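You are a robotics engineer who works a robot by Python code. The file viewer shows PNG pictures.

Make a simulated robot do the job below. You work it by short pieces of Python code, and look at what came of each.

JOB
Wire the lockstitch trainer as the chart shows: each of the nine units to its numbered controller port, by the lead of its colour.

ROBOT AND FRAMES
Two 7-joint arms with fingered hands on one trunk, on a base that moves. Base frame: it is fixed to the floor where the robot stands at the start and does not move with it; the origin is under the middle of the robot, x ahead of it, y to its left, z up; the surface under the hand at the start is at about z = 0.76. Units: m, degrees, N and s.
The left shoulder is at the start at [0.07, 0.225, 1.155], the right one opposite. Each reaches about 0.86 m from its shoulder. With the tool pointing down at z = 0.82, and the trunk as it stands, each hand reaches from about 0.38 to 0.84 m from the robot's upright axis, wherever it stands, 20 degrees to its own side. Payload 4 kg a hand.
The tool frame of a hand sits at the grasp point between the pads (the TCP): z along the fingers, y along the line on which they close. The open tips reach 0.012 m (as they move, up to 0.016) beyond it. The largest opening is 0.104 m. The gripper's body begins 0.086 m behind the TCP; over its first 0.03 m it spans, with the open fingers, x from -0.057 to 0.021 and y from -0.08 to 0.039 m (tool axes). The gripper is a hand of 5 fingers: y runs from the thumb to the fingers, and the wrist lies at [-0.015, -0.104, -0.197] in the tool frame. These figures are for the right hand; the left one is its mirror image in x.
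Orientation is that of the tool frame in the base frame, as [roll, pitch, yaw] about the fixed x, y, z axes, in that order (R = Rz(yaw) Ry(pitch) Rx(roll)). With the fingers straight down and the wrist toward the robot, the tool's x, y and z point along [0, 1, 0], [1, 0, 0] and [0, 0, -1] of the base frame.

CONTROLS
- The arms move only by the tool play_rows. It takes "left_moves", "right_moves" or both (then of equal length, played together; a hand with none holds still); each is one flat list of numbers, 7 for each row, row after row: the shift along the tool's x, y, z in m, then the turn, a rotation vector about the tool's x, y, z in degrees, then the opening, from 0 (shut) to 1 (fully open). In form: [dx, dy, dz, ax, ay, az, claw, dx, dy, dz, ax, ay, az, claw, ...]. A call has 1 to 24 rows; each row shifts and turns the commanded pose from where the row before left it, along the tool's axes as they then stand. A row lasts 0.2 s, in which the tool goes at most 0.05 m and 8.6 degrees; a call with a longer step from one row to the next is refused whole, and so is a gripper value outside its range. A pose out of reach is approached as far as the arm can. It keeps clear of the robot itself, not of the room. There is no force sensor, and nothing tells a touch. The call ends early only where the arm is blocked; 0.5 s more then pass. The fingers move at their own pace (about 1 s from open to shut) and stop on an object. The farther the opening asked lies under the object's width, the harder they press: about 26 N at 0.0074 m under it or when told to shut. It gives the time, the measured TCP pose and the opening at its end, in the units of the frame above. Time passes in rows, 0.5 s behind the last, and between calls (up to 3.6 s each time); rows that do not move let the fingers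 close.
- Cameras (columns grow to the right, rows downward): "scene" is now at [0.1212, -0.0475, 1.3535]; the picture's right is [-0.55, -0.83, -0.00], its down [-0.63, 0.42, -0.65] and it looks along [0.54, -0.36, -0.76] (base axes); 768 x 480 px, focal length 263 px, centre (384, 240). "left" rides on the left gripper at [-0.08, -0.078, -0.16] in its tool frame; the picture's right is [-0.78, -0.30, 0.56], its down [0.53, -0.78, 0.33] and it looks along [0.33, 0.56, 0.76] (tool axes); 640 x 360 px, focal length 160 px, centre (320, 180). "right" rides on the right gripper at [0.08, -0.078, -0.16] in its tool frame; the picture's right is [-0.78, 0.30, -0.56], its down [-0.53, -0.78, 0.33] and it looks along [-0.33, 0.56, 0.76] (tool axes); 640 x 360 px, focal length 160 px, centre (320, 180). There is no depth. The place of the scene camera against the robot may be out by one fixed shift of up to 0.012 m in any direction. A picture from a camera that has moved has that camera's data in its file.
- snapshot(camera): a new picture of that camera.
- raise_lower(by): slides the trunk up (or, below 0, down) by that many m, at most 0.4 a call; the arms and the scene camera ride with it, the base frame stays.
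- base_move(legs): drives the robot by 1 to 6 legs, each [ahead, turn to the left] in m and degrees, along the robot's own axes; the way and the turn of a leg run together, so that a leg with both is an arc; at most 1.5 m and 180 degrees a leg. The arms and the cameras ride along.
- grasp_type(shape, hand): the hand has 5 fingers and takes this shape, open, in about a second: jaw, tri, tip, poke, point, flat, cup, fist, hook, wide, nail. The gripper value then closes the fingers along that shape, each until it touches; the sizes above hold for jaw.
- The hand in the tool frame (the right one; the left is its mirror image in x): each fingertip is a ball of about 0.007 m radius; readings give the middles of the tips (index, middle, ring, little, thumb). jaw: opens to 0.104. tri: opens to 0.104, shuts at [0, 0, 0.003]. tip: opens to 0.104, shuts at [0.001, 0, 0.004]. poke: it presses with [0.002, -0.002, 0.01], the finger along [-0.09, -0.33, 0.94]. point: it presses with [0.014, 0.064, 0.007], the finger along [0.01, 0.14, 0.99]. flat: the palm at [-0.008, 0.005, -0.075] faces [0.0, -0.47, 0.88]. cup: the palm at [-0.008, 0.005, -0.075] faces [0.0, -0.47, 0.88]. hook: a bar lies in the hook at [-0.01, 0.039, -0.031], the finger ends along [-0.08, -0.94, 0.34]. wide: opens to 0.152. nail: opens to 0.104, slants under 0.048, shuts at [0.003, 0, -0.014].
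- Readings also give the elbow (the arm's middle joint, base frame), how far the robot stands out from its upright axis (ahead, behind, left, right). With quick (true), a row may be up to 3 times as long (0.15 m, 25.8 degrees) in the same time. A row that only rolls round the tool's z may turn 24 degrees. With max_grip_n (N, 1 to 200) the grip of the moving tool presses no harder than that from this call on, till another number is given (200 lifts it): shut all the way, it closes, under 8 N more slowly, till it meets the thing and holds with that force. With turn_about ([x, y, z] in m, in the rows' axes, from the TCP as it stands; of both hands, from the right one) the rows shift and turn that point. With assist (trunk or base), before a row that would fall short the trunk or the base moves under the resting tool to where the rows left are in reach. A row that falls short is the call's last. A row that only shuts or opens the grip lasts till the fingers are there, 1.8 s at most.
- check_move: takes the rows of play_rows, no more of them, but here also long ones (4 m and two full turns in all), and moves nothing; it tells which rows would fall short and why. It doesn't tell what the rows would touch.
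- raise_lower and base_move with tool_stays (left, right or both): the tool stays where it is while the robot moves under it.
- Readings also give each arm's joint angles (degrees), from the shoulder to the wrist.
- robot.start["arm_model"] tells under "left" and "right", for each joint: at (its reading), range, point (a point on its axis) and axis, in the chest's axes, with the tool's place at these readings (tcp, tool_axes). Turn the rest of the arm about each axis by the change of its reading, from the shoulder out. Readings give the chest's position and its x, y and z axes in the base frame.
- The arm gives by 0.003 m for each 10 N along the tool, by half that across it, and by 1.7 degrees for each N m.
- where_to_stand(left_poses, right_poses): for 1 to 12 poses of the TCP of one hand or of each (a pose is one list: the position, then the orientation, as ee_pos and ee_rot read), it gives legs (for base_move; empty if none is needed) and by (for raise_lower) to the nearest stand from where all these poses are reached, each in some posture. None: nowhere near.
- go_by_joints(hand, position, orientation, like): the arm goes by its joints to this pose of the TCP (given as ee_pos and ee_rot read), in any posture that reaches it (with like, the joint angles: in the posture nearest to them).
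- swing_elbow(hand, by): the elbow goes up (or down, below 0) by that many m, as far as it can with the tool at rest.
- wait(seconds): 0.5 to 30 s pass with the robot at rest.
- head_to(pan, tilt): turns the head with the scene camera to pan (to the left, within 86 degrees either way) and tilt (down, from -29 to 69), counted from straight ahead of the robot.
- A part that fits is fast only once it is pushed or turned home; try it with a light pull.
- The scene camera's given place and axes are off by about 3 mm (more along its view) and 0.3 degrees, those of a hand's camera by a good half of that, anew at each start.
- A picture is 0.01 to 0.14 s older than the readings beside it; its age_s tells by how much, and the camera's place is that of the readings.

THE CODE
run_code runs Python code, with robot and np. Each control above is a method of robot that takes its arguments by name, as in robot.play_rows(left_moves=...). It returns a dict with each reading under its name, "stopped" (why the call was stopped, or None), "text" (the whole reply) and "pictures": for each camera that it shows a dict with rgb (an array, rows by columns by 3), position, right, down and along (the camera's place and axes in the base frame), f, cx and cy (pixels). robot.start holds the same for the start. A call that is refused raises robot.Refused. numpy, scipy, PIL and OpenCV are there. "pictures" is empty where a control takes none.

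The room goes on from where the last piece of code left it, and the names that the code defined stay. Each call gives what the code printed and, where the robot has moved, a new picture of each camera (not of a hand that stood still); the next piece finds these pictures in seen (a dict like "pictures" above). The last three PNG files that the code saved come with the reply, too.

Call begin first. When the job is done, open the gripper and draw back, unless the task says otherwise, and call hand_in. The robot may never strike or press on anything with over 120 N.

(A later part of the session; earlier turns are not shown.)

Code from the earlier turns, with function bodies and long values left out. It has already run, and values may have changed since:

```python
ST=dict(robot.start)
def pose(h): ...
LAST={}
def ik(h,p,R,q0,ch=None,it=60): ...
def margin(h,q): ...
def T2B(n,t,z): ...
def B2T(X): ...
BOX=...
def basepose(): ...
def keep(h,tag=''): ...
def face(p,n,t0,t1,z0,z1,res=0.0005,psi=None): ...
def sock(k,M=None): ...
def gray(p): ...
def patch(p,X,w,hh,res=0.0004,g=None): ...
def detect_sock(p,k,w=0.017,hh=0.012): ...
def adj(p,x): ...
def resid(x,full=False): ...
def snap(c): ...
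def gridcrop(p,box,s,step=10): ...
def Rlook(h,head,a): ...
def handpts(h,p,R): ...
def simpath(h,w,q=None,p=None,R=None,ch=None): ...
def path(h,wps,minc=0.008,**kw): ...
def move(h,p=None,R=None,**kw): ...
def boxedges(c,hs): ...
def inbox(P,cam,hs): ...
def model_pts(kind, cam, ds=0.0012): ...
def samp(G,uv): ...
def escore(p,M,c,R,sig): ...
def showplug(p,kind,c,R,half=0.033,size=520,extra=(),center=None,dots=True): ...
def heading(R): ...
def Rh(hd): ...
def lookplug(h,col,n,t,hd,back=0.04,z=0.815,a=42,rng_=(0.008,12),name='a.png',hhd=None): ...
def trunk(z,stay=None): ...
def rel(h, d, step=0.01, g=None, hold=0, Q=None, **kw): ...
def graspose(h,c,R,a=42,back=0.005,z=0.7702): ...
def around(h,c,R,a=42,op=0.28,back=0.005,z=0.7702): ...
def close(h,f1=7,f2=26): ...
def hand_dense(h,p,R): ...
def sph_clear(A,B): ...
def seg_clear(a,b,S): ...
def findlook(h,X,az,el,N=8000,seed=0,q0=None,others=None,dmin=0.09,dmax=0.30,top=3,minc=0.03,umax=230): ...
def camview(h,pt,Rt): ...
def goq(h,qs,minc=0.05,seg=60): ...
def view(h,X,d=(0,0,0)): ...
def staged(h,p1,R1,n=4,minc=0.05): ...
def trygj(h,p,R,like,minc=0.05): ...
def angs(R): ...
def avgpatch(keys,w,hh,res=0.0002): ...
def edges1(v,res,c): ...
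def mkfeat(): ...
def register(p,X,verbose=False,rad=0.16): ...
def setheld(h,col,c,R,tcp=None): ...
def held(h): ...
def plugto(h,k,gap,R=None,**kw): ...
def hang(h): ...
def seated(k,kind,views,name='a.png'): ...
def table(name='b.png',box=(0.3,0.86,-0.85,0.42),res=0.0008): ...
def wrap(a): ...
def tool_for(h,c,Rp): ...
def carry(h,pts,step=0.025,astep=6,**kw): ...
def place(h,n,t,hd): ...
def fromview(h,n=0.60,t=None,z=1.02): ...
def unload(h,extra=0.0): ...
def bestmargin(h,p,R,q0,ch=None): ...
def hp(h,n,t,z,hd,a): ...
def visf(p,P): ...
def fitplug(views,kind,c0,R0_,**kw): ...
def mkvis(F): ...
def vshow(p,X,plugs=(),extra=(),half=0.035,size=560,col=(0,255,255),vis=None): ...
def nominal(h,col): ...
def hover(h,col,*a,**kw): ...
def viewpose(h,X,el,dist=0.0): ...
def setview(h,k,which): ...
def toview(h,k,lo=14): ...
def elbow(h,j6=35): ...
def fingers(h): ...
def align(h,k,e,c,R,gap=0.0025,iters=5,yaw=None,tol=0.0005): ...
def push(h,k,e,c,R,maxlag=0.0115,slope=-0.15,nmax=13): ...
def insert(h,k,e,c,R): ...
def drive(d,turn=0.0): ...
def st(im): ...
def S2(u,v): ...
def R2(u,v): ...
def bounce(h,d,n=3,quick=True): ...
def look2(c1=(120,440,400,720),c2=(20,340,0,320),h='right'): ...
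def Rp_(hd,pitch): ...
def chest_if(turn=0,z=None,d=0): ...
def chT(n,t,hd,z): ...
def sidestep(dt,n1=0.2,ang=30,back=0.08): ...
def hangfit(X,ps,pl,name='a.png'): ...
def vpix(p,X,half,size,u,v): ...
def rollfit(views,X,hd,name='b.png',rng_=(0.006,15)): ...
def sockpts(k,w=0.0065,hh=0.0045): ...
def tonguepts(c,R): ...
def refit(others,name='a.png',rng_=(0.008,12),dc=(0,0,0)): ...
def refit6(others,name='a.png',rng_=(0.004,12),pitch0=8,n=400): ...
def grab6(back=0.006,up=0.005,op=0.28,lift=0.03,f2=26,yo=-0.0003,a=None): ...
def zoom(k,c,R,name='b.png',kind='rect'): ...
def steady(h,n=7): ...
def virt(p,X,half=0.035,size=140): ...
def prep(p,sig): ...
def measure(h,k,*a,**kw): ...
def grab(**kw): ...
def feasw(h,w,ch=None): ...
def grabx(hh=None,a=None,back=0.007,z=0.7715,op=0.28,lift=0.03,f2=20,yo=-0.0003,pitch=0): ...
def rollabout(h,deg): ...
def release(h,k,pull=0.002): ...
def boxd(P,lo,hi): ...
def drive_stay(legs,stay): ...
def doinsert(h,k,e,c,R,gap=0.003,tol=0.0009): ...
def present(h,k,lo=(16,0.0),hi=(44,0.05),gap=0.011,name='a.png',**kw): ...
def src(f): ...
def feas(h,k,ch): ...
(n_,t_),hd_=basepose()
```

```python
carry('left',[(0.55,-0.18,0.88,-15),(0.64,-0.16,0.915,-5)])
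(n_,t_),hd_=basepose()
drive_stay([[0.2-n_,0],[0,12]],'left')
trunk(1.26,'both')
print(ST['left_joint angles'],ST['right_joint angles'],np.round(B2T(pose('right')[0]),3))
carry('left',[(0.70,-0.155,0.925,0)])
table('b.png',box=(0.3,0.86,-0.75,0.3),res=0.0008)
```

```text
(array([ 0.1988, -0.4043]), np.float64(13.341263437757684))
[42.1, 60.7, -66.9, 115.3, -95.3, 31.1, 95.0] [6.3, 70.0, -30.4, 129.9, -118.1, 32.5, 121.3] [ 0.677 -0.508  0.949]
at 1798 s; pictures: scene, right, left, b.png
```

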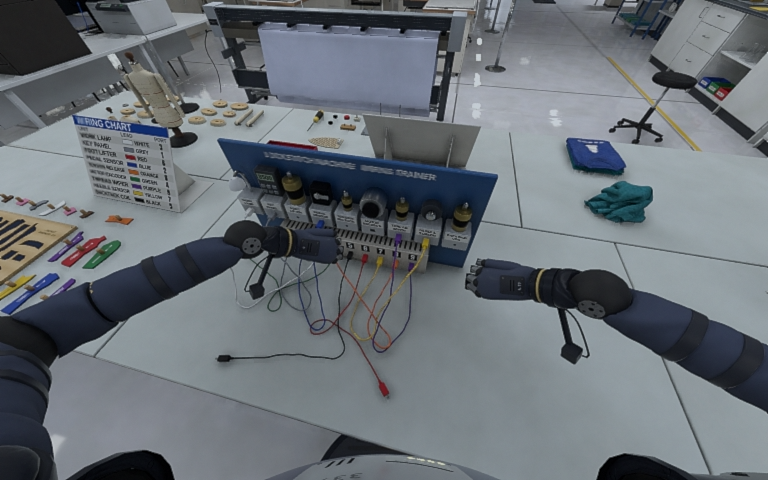

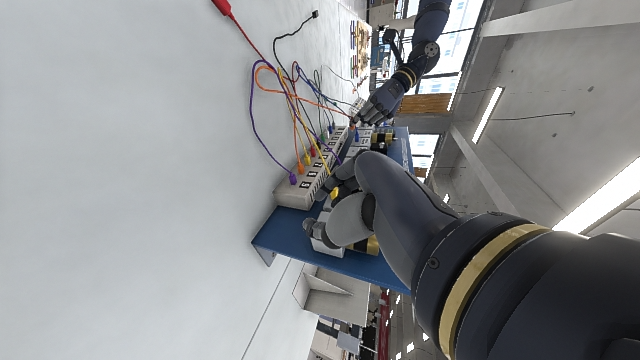

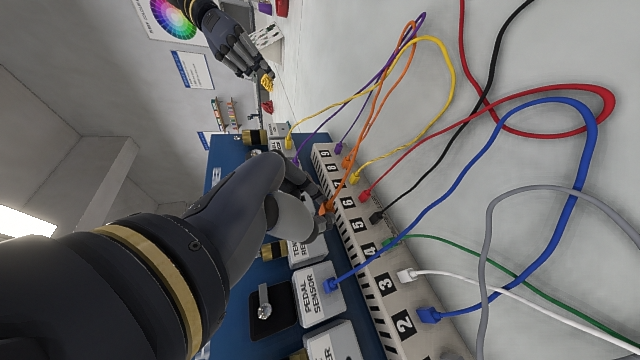

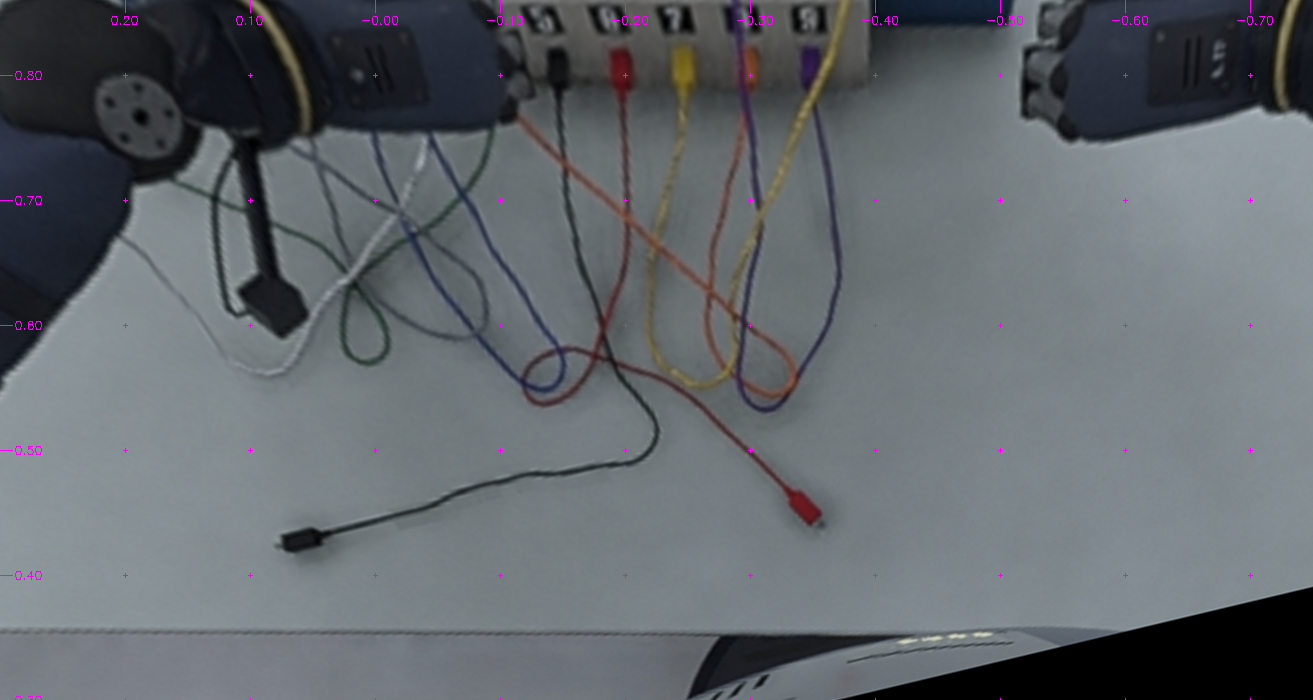

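```python
h='left';k=('u',5)
pv,Rv=viewpose('right',sock(k)+T2B(-0.013,0,0),16,0.0);print(np.round(B2T(pv),3),np.round(B2T(camview('right',pv,Rv)['position']),3))
path('right',[(T2B(0.64,-0.48,1.06),None)])
e,c,R=present(h,k,lo=(16,0),hi=(44,0.05))
```

```text
[ 0.731 -0.197  1.113] [ 0.711 -0.34   0.982]
UNSAFE right [  18.   71.  -23.  142. -116.   50.  138.] e 0.0268 m 2 {}
Traceback (most recent call last):
  File "code260", line 3, in <module>
    path('right',[(T2B(0.64,-0.48,1.06),None)])
    ~~~~^^^^^^^^^^^^^^^^^^^^^^^^^^^^^^^^^^^^^^^
  File "code31", line 29, in path
    print('UNSAFE',h,np.round(q),'e %.4f m %.0f'%(e,m),{k:round(float(v),3) for k,v in res.items() if v<0.1});raise Short()
                                                                                                              ^^^^^^^^^^^^^
Short
at 1798 s; pictures: none, as the robot has not moved
```

```python
print(feasw('right',[(T2B(0.70,-0.46,1.06),pose('right')[1]),(pv+T2B(-0.04,-0.08,0.03),Rv),(pv,Rv)]))
path('right',[(T2B(0.70,-0.46,1.06),None)])
e,c,R=present(h,k,lo=(16,0),hi=(44,0.05))
```

```text
[  60.   32.  -86.   96. -134.  -27.   92.] 0.0 8 {'trainer': 0.047, 'enc': 0.055, 'w7': 0.034, 'w8': 0.018}
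True
elbow left [27.0, 43.2, -37.7, 106.6, -106.1, 50.8, 94.6] 1.0446
[34.4, 36.3, -39.7, 95.2, -104.7, 53.3, 90.6] [58.6, 31.9, -84.3, 96.0, -136.1, -25.9, 92.9]
reg n 99 med|r| 0.13 shift mm [-0.6  0.5 -0.4] rot [-0.  -0.3 -0.3]
reg n 76 med|r| 0.21 shift mm [-0.3  0.4  0.1] rot [-0.6 -0.5 -0.5]
reg n 305 med|r| 0.12 shift mm [-0.6  0.1  0. ] rot [ 0.4 -0.6 -0.1]
orange ('u', 5) tip [-10.7   0.8  -0.1] ypr [ 2.3 -4.5  0.1] hand [-0.   0.3 -0.1] tool [ 3.8  0.3 10. ] j6 53.3
0.0081 [-0.0012, 0.0122, 0.0045] [-0.0012, -0.0132, 0.0024]
at 1816 s; pictures: scene, right, left, a.png, b.png
```

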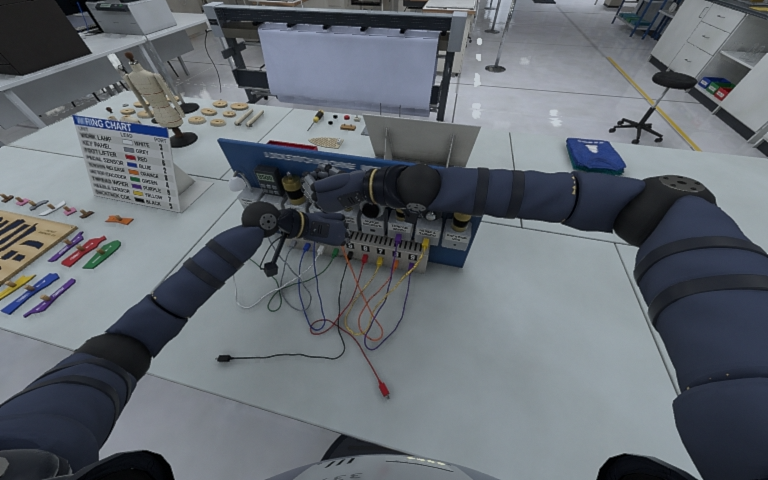

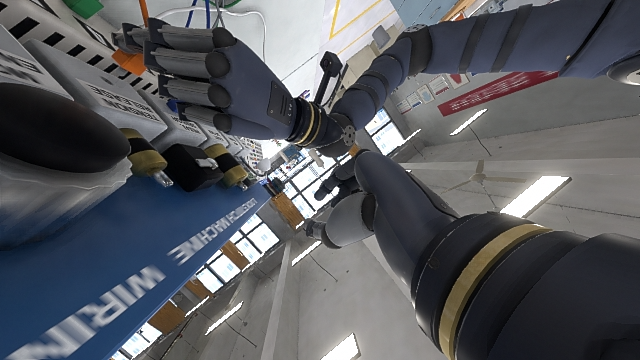

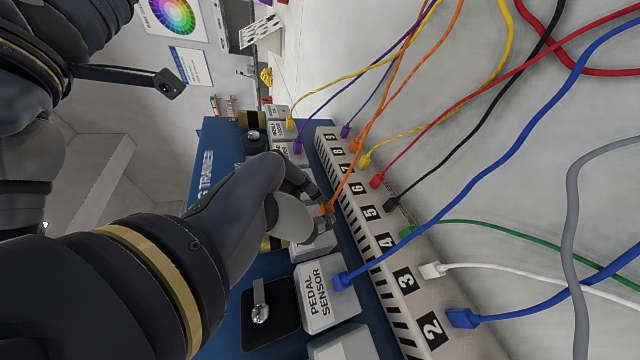

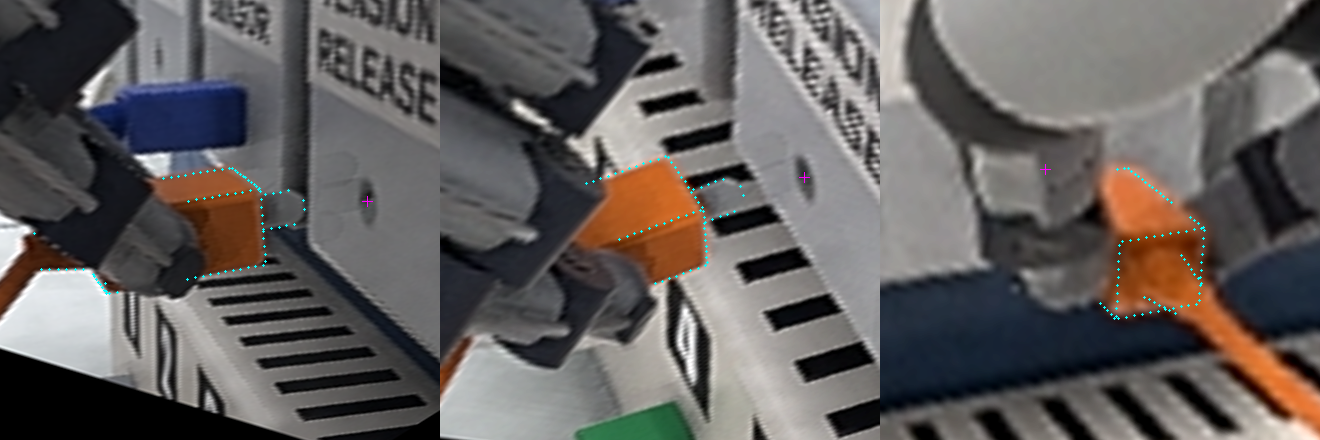

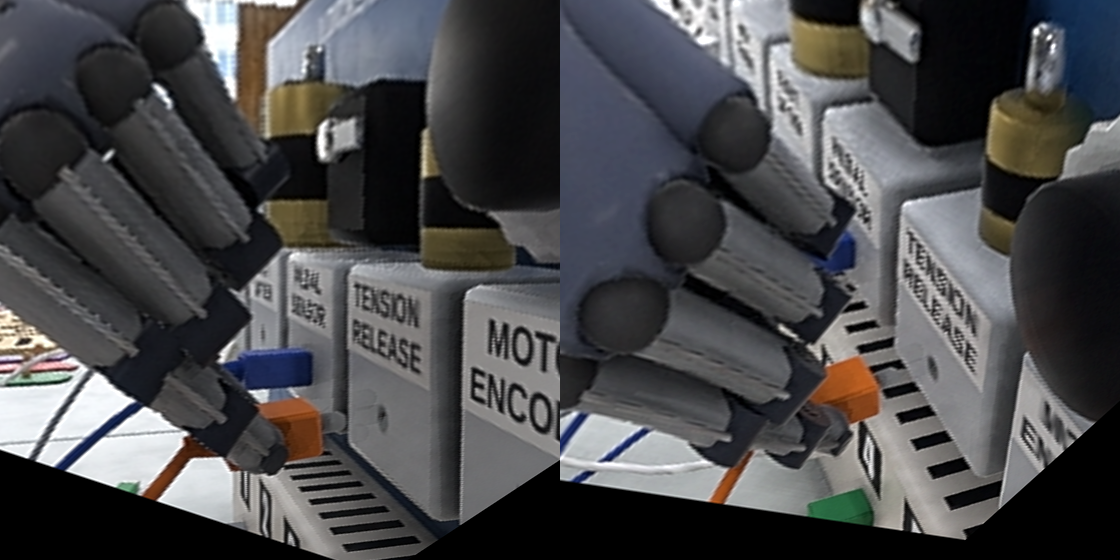

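```python
e,c,R,ok=doinsert(h,k,e,c,R)
```

```text
orange ('u', 5) tip [-2.4 -2.3  2.9] ypr [-3.8 -4.   2.1] hand [-2.5  4.2  0. ] tool [ 2.9  0.4 10.3] j6 58.8
orange ('u', 5) tip [-3.7 -0.   1.5] ypr [-1.3 -3.6  1.3] hand [-0.4  6.3 -0. ] tool [ 4.  -0.6  8.9] j6 59.4
orange ('u', 5) tip [-1.8  1.6  1.2] ypr [ 1.6 -3.5  0.9] hand [ 0.   8.3 -0. ] tool [ 2.7 -1.6 10. ] j6 61.1
orange ('u', 5) tip [-3.   0.6  0.7] ypr [ 1.4 -2.1 -0.4] hand [-1.4 10.8 -0.3] tool [ 3.7 -1.1  9.1] j6 63.9
  cmd 2.5 depth 1.0 rear [-0.9 -1. ] [ 2.2 -1.8  0.7]
  cmd 4.0 depth 1.3 rear [-0.4 -1. ] [ 2.  -1.7  1.4]
  cmd 7.0 depth 2.3 rear [-0.3 -0.7] [ 1.8 -1.5  2.7]
  cmd 10.0 depth 3.6 rear [-1.   0.2] [ 2.6 -0.   2.8]
  cmd 13.0 depth 4.5 rear [-0.2 -1.1] [ 3.5 -1.3  1.5]
  cmd 16.0 depth 8.5 rear [-0.4 -1.1] [ 3.2 -1.6  1.1]
  cmd 19.0 depth 9.8 rear [-0.4 -0.5] [ 2.2 -0.7  2.2]
  cmd 22.0 depth 9.7 rear [0.3 0. ] [ 1.2 -0.1  2.5]
home 0.0073 [-0.0016, 0.0105, 0.0051] [-0.0024, -0.0127, 0.0023]
orange ('u', 5) tip [ 9.6  0.4 -0.3] ypr [ 0.4 -0.6  1.5] hand [-1.2 10.7 -0.2] tool [ 1.9 -0.3  9.4] j6 64.2
('u', 5) seated: gap mm -0.6 [ 0.8 -0.3] [1.4 0.7 4.3]
at 1863 s; pictures: scene, right, left, a.png, b.png, c.png
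```

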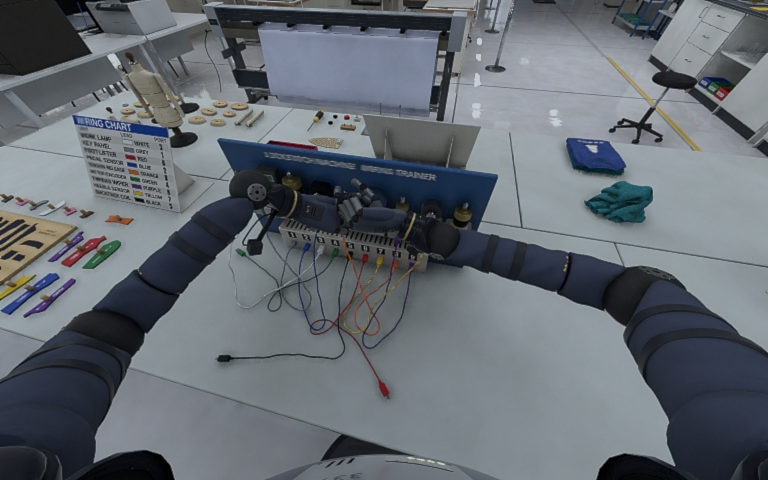

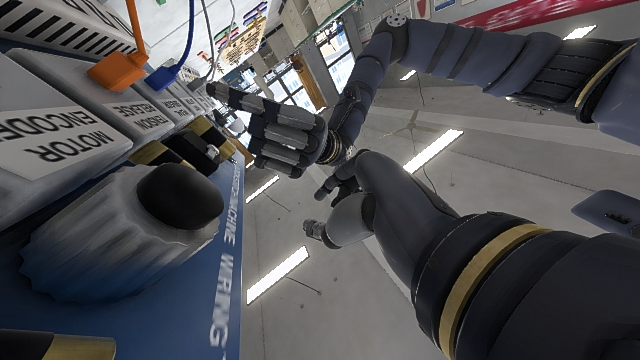

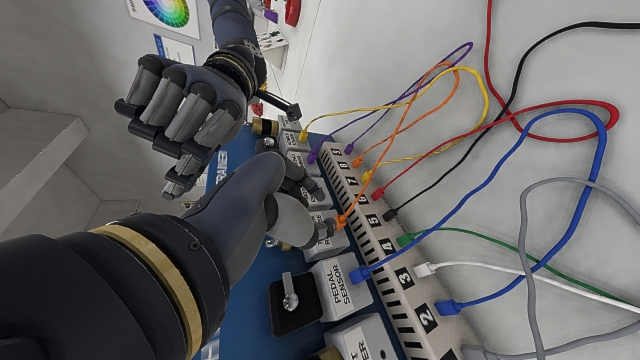

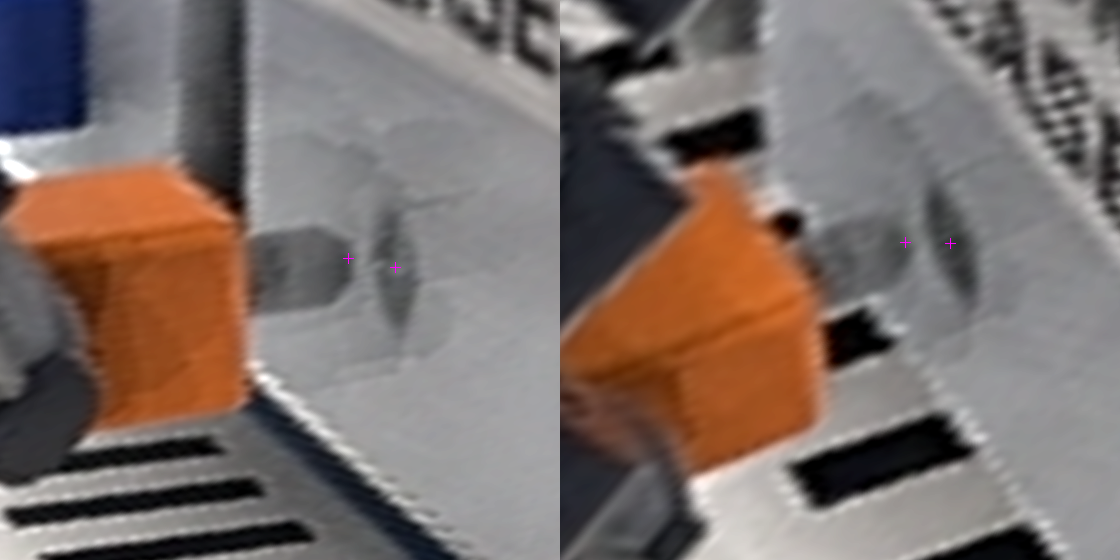

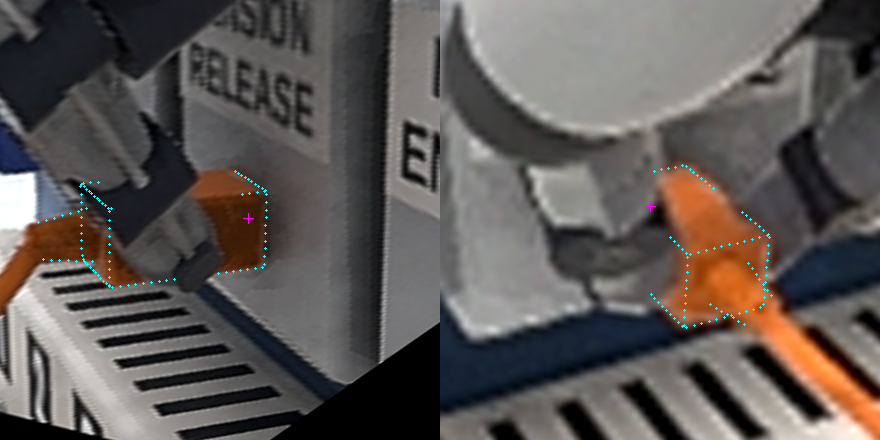

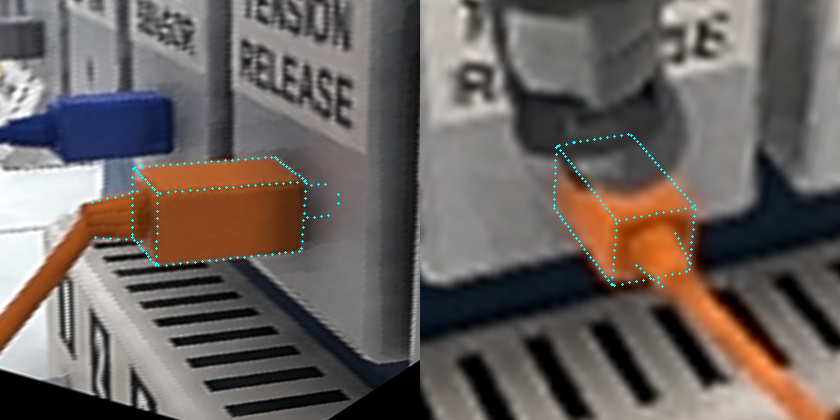

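```python
BOX['w5']=([0.745,-0.165,0.915],[0.79,-0.145,0.935])
ENC=[LAST['m'][0][0]]
path('right',[(pose('right')[0]+T2B(-0.05,-0.10,0.03),None)])
path('left',[(pose('left')[0]+T2B(-0.04,0.02,0.02),None),hp('left',0.62,-0.12,1.0,0,42)])
print(ST['left_joint angles'],ST['right_joint angles'],np.round(B2T(pose('right')[0]),3))
for nb,tb,hb in ((0.13,-0.17,0),(0.13,-0.17,15),(0.13,-0.17,30),(0.2,-0.17,20)):
    ch=chT(nb,tb,hb,1.28)
    for w in (hp('right',0.425,0.085,0.815,100,42),hp('right',0.425,0.055,0.7715,100,42)):
        q,e_=ik('right',*w,np.array([40,30,-70,90,-90,60,40.]),ch,it=100);print(nb,tb,hb,np.round(q),round(e_,3),round(margin('right',q).min()))
```

```text
[20.8, 60.4, -28.0, 124.1, -97.2, 51.1, 101.1] [53.9, 51.0, -80.4, 116.5, -137.0, -24.8, 93.3] [ 0.681 -0.296  1.142]
0.13 -0.17 0 [ 43. -16. -80.  48. -84.  76.  28.] 0.0 7
0.13 -0.17 0 [ 41. -14. -81.  45. -84.  75.  21.] 0.0 9
0.13 -0.17 15 [ 42.   3. -75.  68. -84.  69.  38.] 0.0 26
0.13 -0.17 15 [ 38.   6. -76.  65. -84.  68.  31.] 0.0 29
0.13 -0.17 30 [ 37.  21. -71.  84. -84.  61.  45.] 0.0 44
0.13 -0.17 30 [ 33.  23. -71.  80. -83.  60.  37.] 0.0 46
0.2 -0.17 20 [ 36.  10. -78.  84. -91.  61.  50.] 0.0 33
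0.2 -0.17 20 [ 32.  13. -78.  81. -91.  59.  42.] 0.0 36
at 1867 s; pictures: scene, right, left
```

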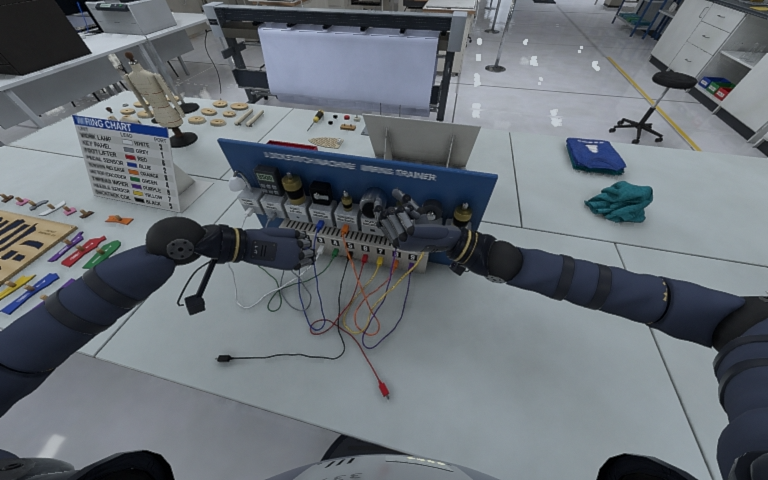

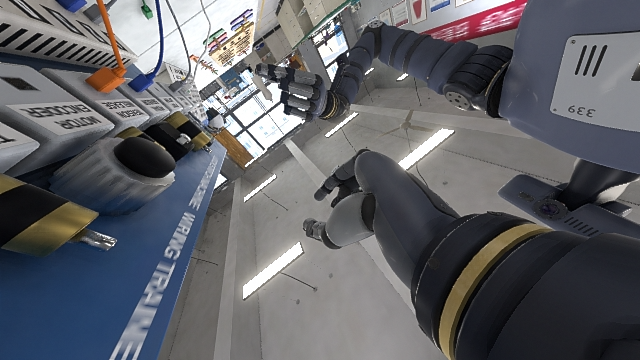

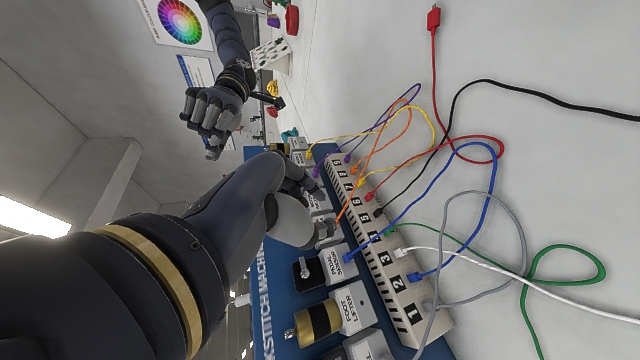

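```python
drive(-0.08)
trunk(1.31)
(n_,t_),hd_=basepose()
def rel_hp(h,ahead,left,z,hd=0,a=42):
    (n_,t_),hb=basepose();c_,s_=np.cos(np.radians(hb)),np.sin(np.radians(hb))
    return hp(h,n_+c_*ahead-s_*left,t_+s_*ahead+c_*left,z,hd+hb,a)
p_,R_=rel_hp('right',0.44,-0.18,1.02)
print(ik('right',p_,R_,np.array([20,60,-40,120,-110,35,110.])))
ok=trygj('right',p_,R_,np.array([20,60,-40,120,-110,35,110.]))
path('left',[rel_hp('left',0.44,0.18,1.02)])
print(ST['left_joint angles'],ST['right_joint angles'])
```

```text
(array([ 0.1227, -0.4219]), np.float64(13.34691260433047))
(array([  14.0128,   66.5638,  -35.2115,  133.8719, -126.1144,   38.936 ,  131.5707]), np.float64(9.869196748918518e-05))
ok [  14.   67.  -35.  134. -126.   39.  132.] [12.3, 65.3, -33.4, 133.7, -126.1, 39.6, 130.6]
[7.5, 60.8, -26.7, 133.7, -125.2, 44.1, 126.4] [12.3, 65.3, -33.4, 133.7, -126.1, 39.6, 130.6]
at 1873 s; pictures: scene, right, left
```

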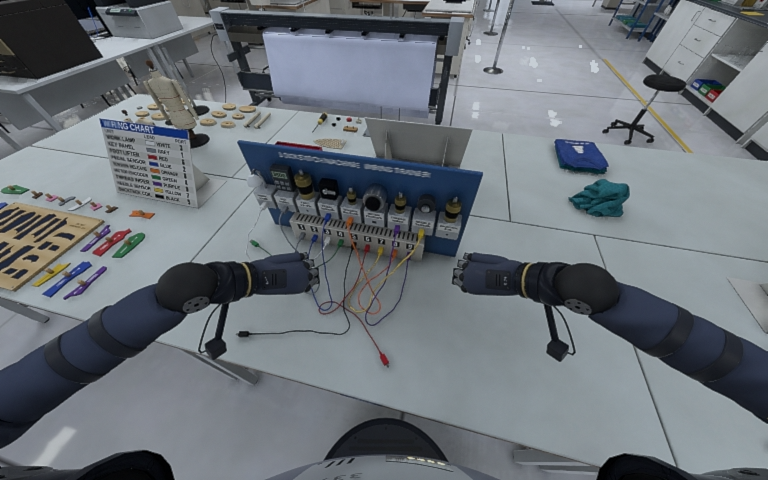

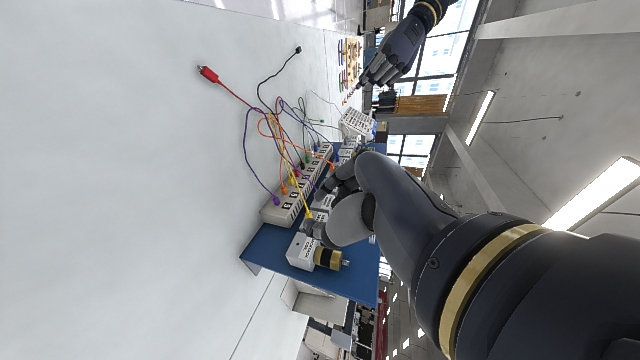

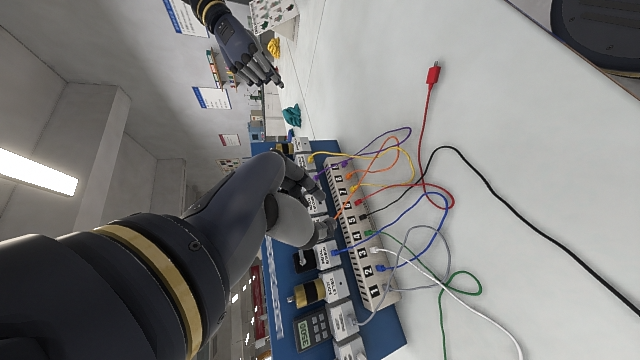

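```python
sidestep(0.235,n1=0.15,ang=33,back=0.005)
drive(0,22)
table('b.png',box=(0.3,0.86,-0.6,0.4),res=0.0008)
```

```text
0.11676814542500533 -0.18447146178746676 1.5898494616867715
(array([ 0.1514, -0.187 ]), np.float64(-0.04231407967891698))
(array([ 0.1522, -0.1862]), np.float64(21.888577341915678))
at 1887 s; pictures: scene, right, left, b.png
```

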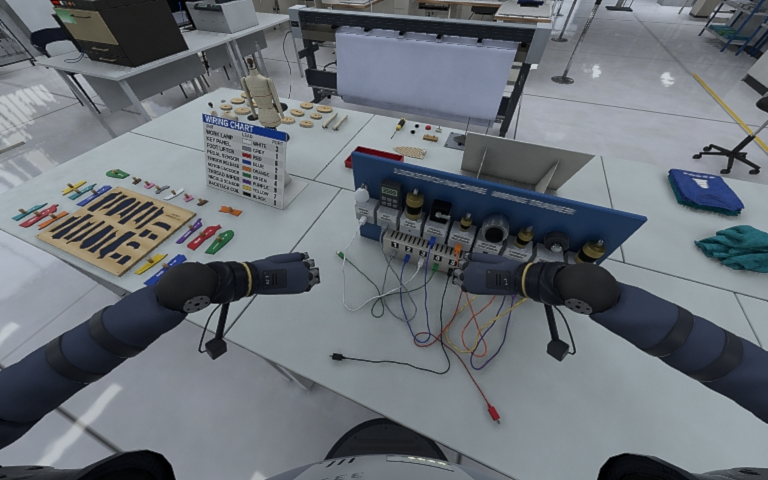

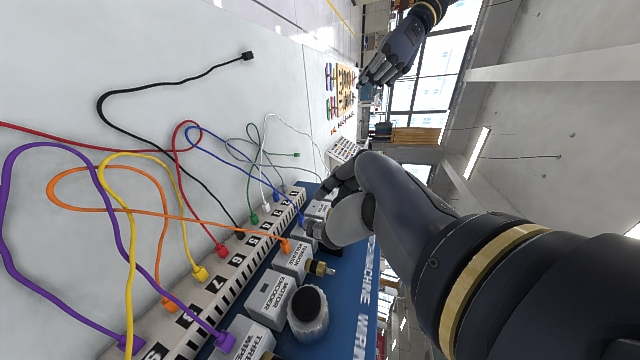

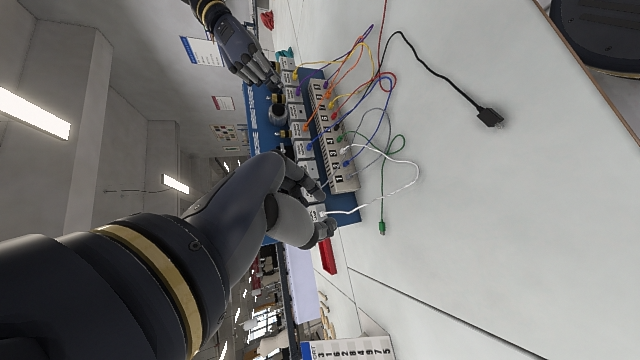

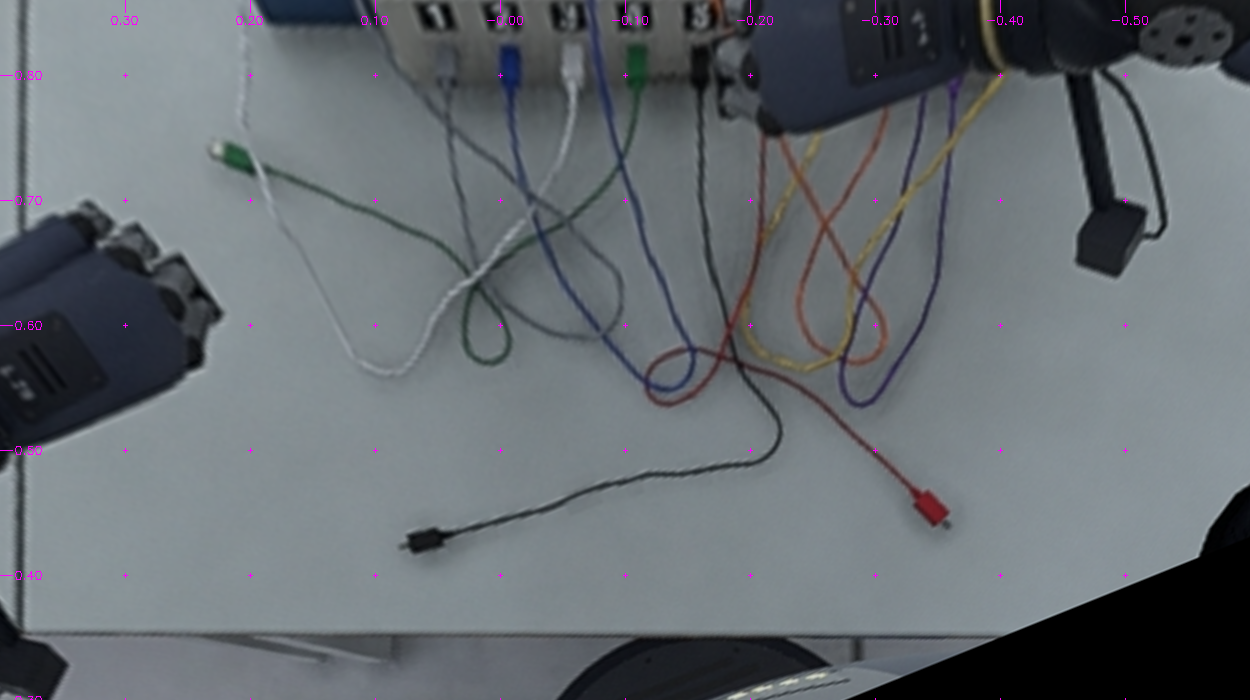

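```python
path('left',[hp('left',0.55,0.24,1.0,15,42)]);print(ST['left_joint angles'])
h='right';k=('u',9)
path('right',[hp('right',0.52,-0.05,0.95,60,42)])
hover('right','black',0.428,0.06,100,fwd=0.025,rng_=(0.008,15))
refit([snap('left')])
```

```text
[19.5, 59.7, -29.0, 108.1, -90.2, 45.8, 87.2]
black at [0.422  0.0631 0.7664] heading 105.6 q [35.2, 6.6, -71.1, 69.7, -89.0, 65.3, 38.0]
black at [0.4218 0.0629 0.7664] heading 105.5
at 1892 s; pictures: scene, right, left, a.png
```

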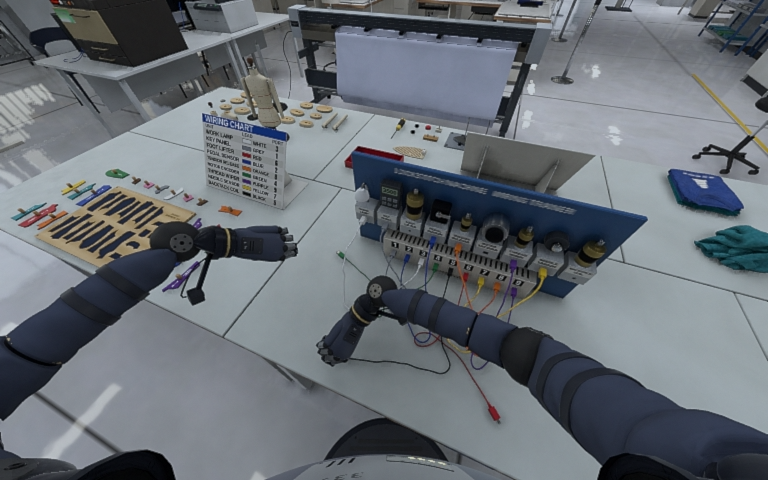

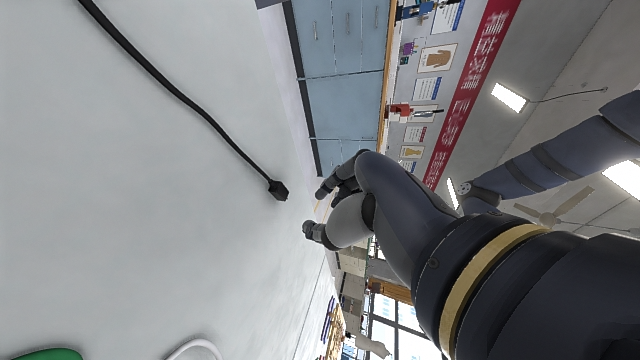

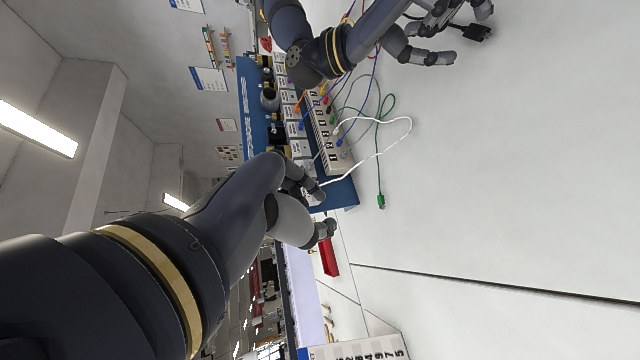

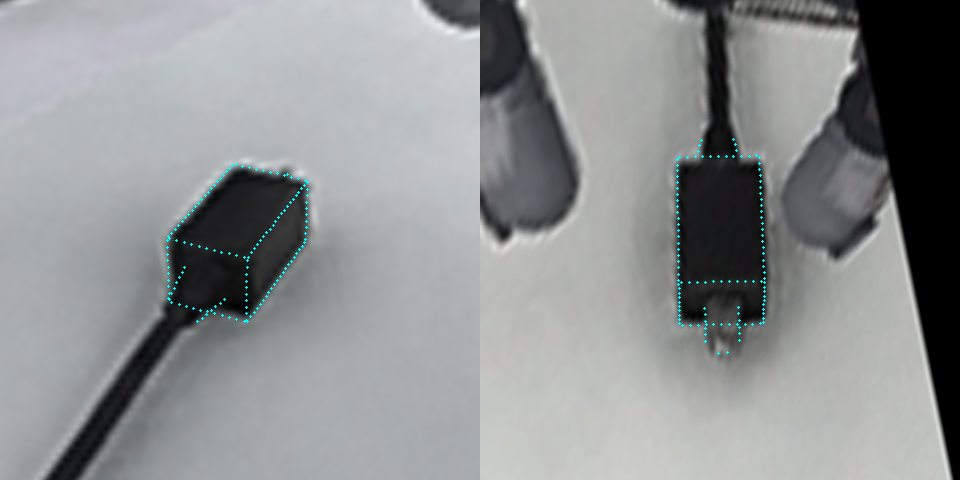

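```python
grabx(hh=103,back=0.0065,op=0.28,f2=19)
carry('right',[(0.44,0.03,0.84,85),(0.46,-0.12,0.85,50)])
(n_,t_),hd_=basepose()
print(ST['right_joint angles'],np.round(B2T(pose('left')[0]),3))
```

```text
around err mm [-0.6  0.1  1.5] [33.3, 7.2, -72.0, 64.3, -87.6, 66.5, 29.4]
closed 0.0129 0.0106 [0.0008, 0.0107, 0.0045] [-0.0003, -0.0131, 0.003]
w 0.0106
[3.5, 49.7, -56.7, 121.9, -125.3, 30.0, 91.3] [0.55  0.24  0.999]
at 1901 s; pictures: scene, right, a.png
```

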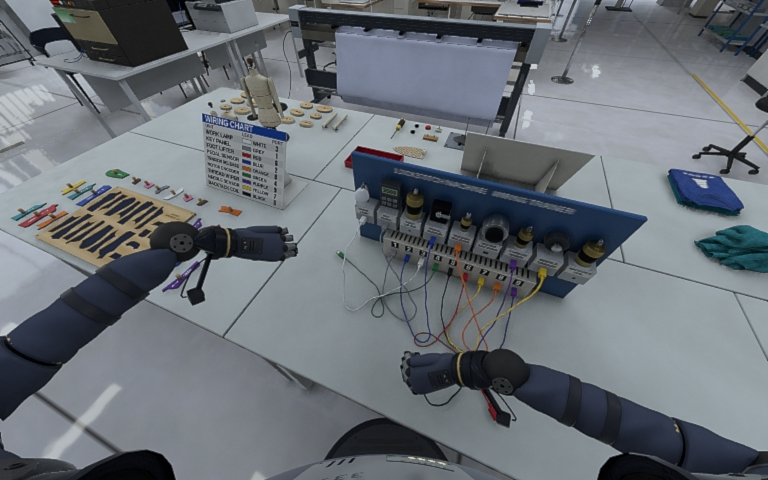

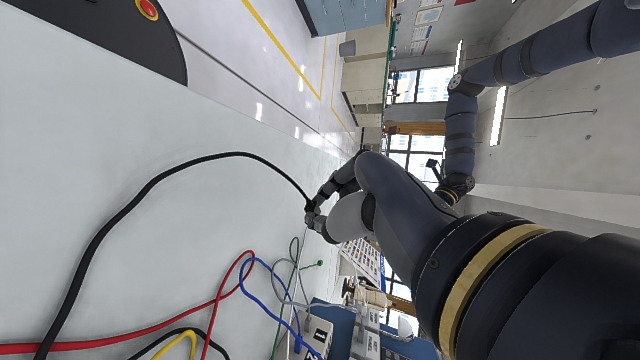

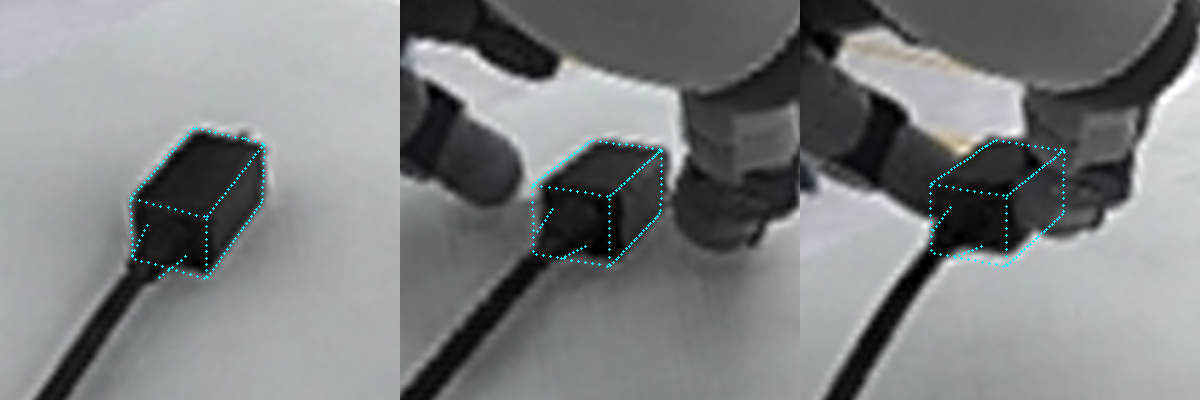

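```python
path('left',[rel_hp('left',0.44,0.2,1.02)])
carry('right',[(0.47,-0.18,0.86,45)])
(n_,t_),hd_=basepose()
drive_stay([[0,-15-hd_]],'right')
print(ST['right_joint angles'],np.round(B2T(pose('left')[0]),3))
carry('right',[(0.48,-0.32,0.86,20),(0.54,-0.44,0.87,5)])
print(ST['right_joint angles'])
table('b.png',box=(0.3,0.86,-0.6,0.4),res=0.0008)
```

```text
(array([ 0.151 , -0.1857]), np.float64(-14.75549165530201))
[25.5, 27.3, -69.9, 106.4, -106.2, 51.6, 69.4] [ 0.629 -0.104  1.02 ]
[15.5, 55.9, -51.0, 109.3, -93.5, 30.1, 74.1]
at 1913 s; pictures: scene, right, left, b.png
```

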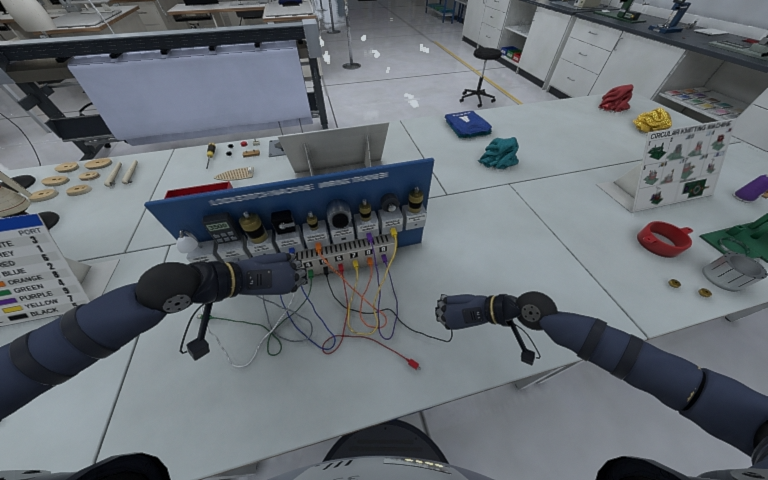

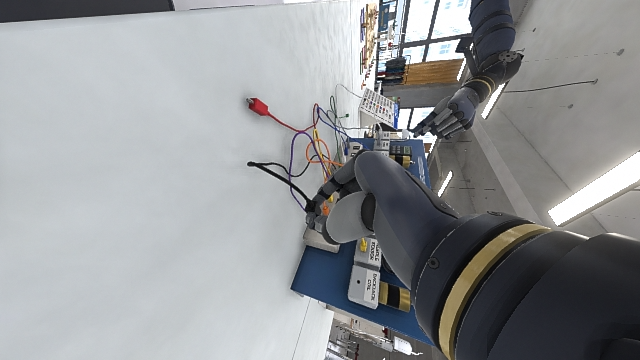

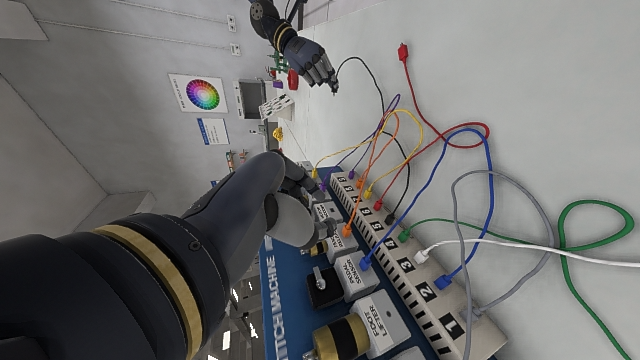

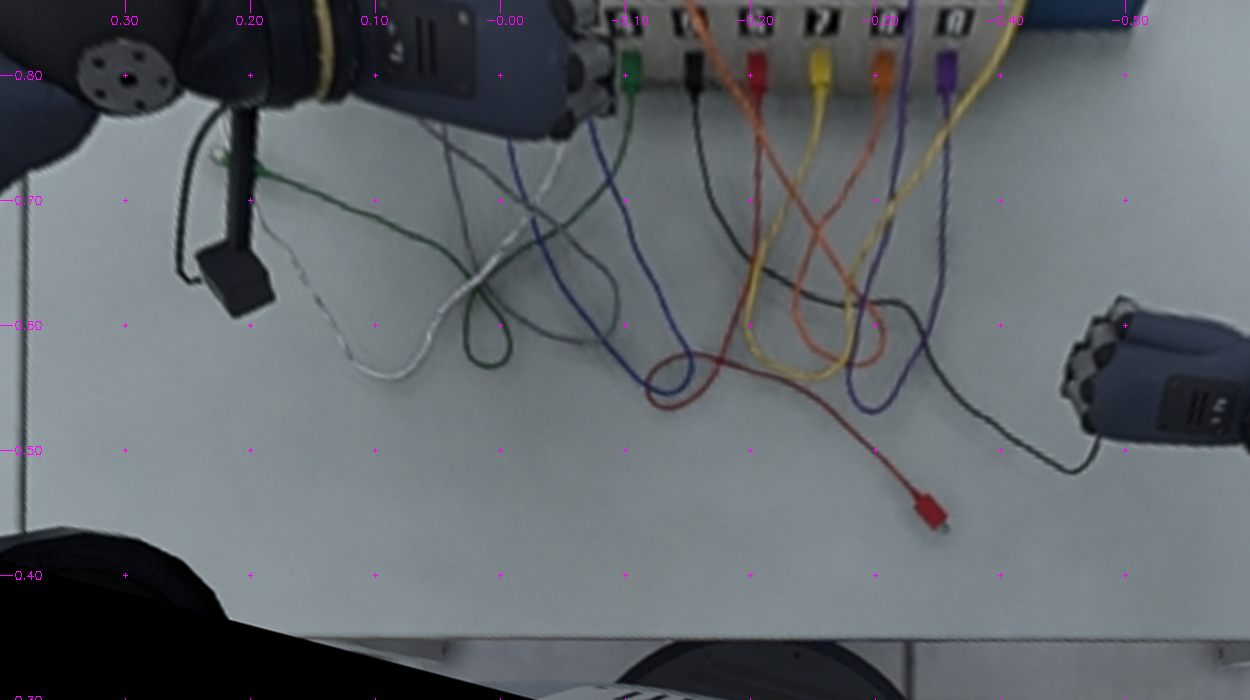

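```python
carry('right',[(0.62,-0.45,0.90,0),(0.69,-0.451,0.925,0)])
drive_stay([[0.048,0]],'right')
trunk(1.26,'both')
print(ST['left_joint angles'],ST['right_joint angles'],np.round(B2T(pose('left')[0]),3))
pv,Rv=viewpose('left',sock(k)+T2B(-0.013,0,0),16,0.0)
print(feasw('left',[(T2B(0.69,-0.2,1.08),pose('left')[1]),(pv+T2B(-0.06,0.08,0.03),Rv),(pv,Rv)]))
path('left',[(T2B(0.69,-0.2,1.08),None)])
e,c,R=present(h,k,lo=(16,0),hi=(44,0.05))
```

```text
(array([ 0.1984, -0.1985]), np.float64(-14.81628780181046))
[10.7, 69.9, -21.5, 136.5, -113.4, 44.1, 126.9] [33.8, 47.8, -48.5, 107.4, -103.1, 44.5, 97.3] [ 0.674 -0.117  1.022]
[  55.   32.  -80.   96. -141.  -24.   96.] 0.0 7 {'trainer': 0.047, 'enc': 0.029, 'w7': 0.035, 'w5': 0.059}
True
[54.7, 32.6, -79.4, 96.2, -142.3, -24.1, 97.1] [41.2, 38.7, -49.3, 93.2, -99.3, 48.5, 90.3]
reg n 29 med|r| 0.14 shift mm [-0.2 -1.5 -0.2] rot [ 0.1 -0.1 -0.4]
reg n 29 med|r| 0.13 shift mm [-0.2  0.4  0.5] rot [-0.1 -0.3  0. ]
reg n 71 med|r| 0.19 shift mm [-0.2  0.3 -0.1] rot [-0.  -0.   0.2]
black ('u', 9) tip [-14.2  -1.1   0.9] ypr [ 2.  -1.1 -0.2] hand [ 0.3  0.2 -0.1] tool [ 0.2 -0.7  8.1] j6 48.5
0.0104 [0.0008, 0.0107, 0.0045] [-0.0005, -0.0122, 0.0014]
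at 1928 s; pictures: scene, right, left, a.png, b.png
```

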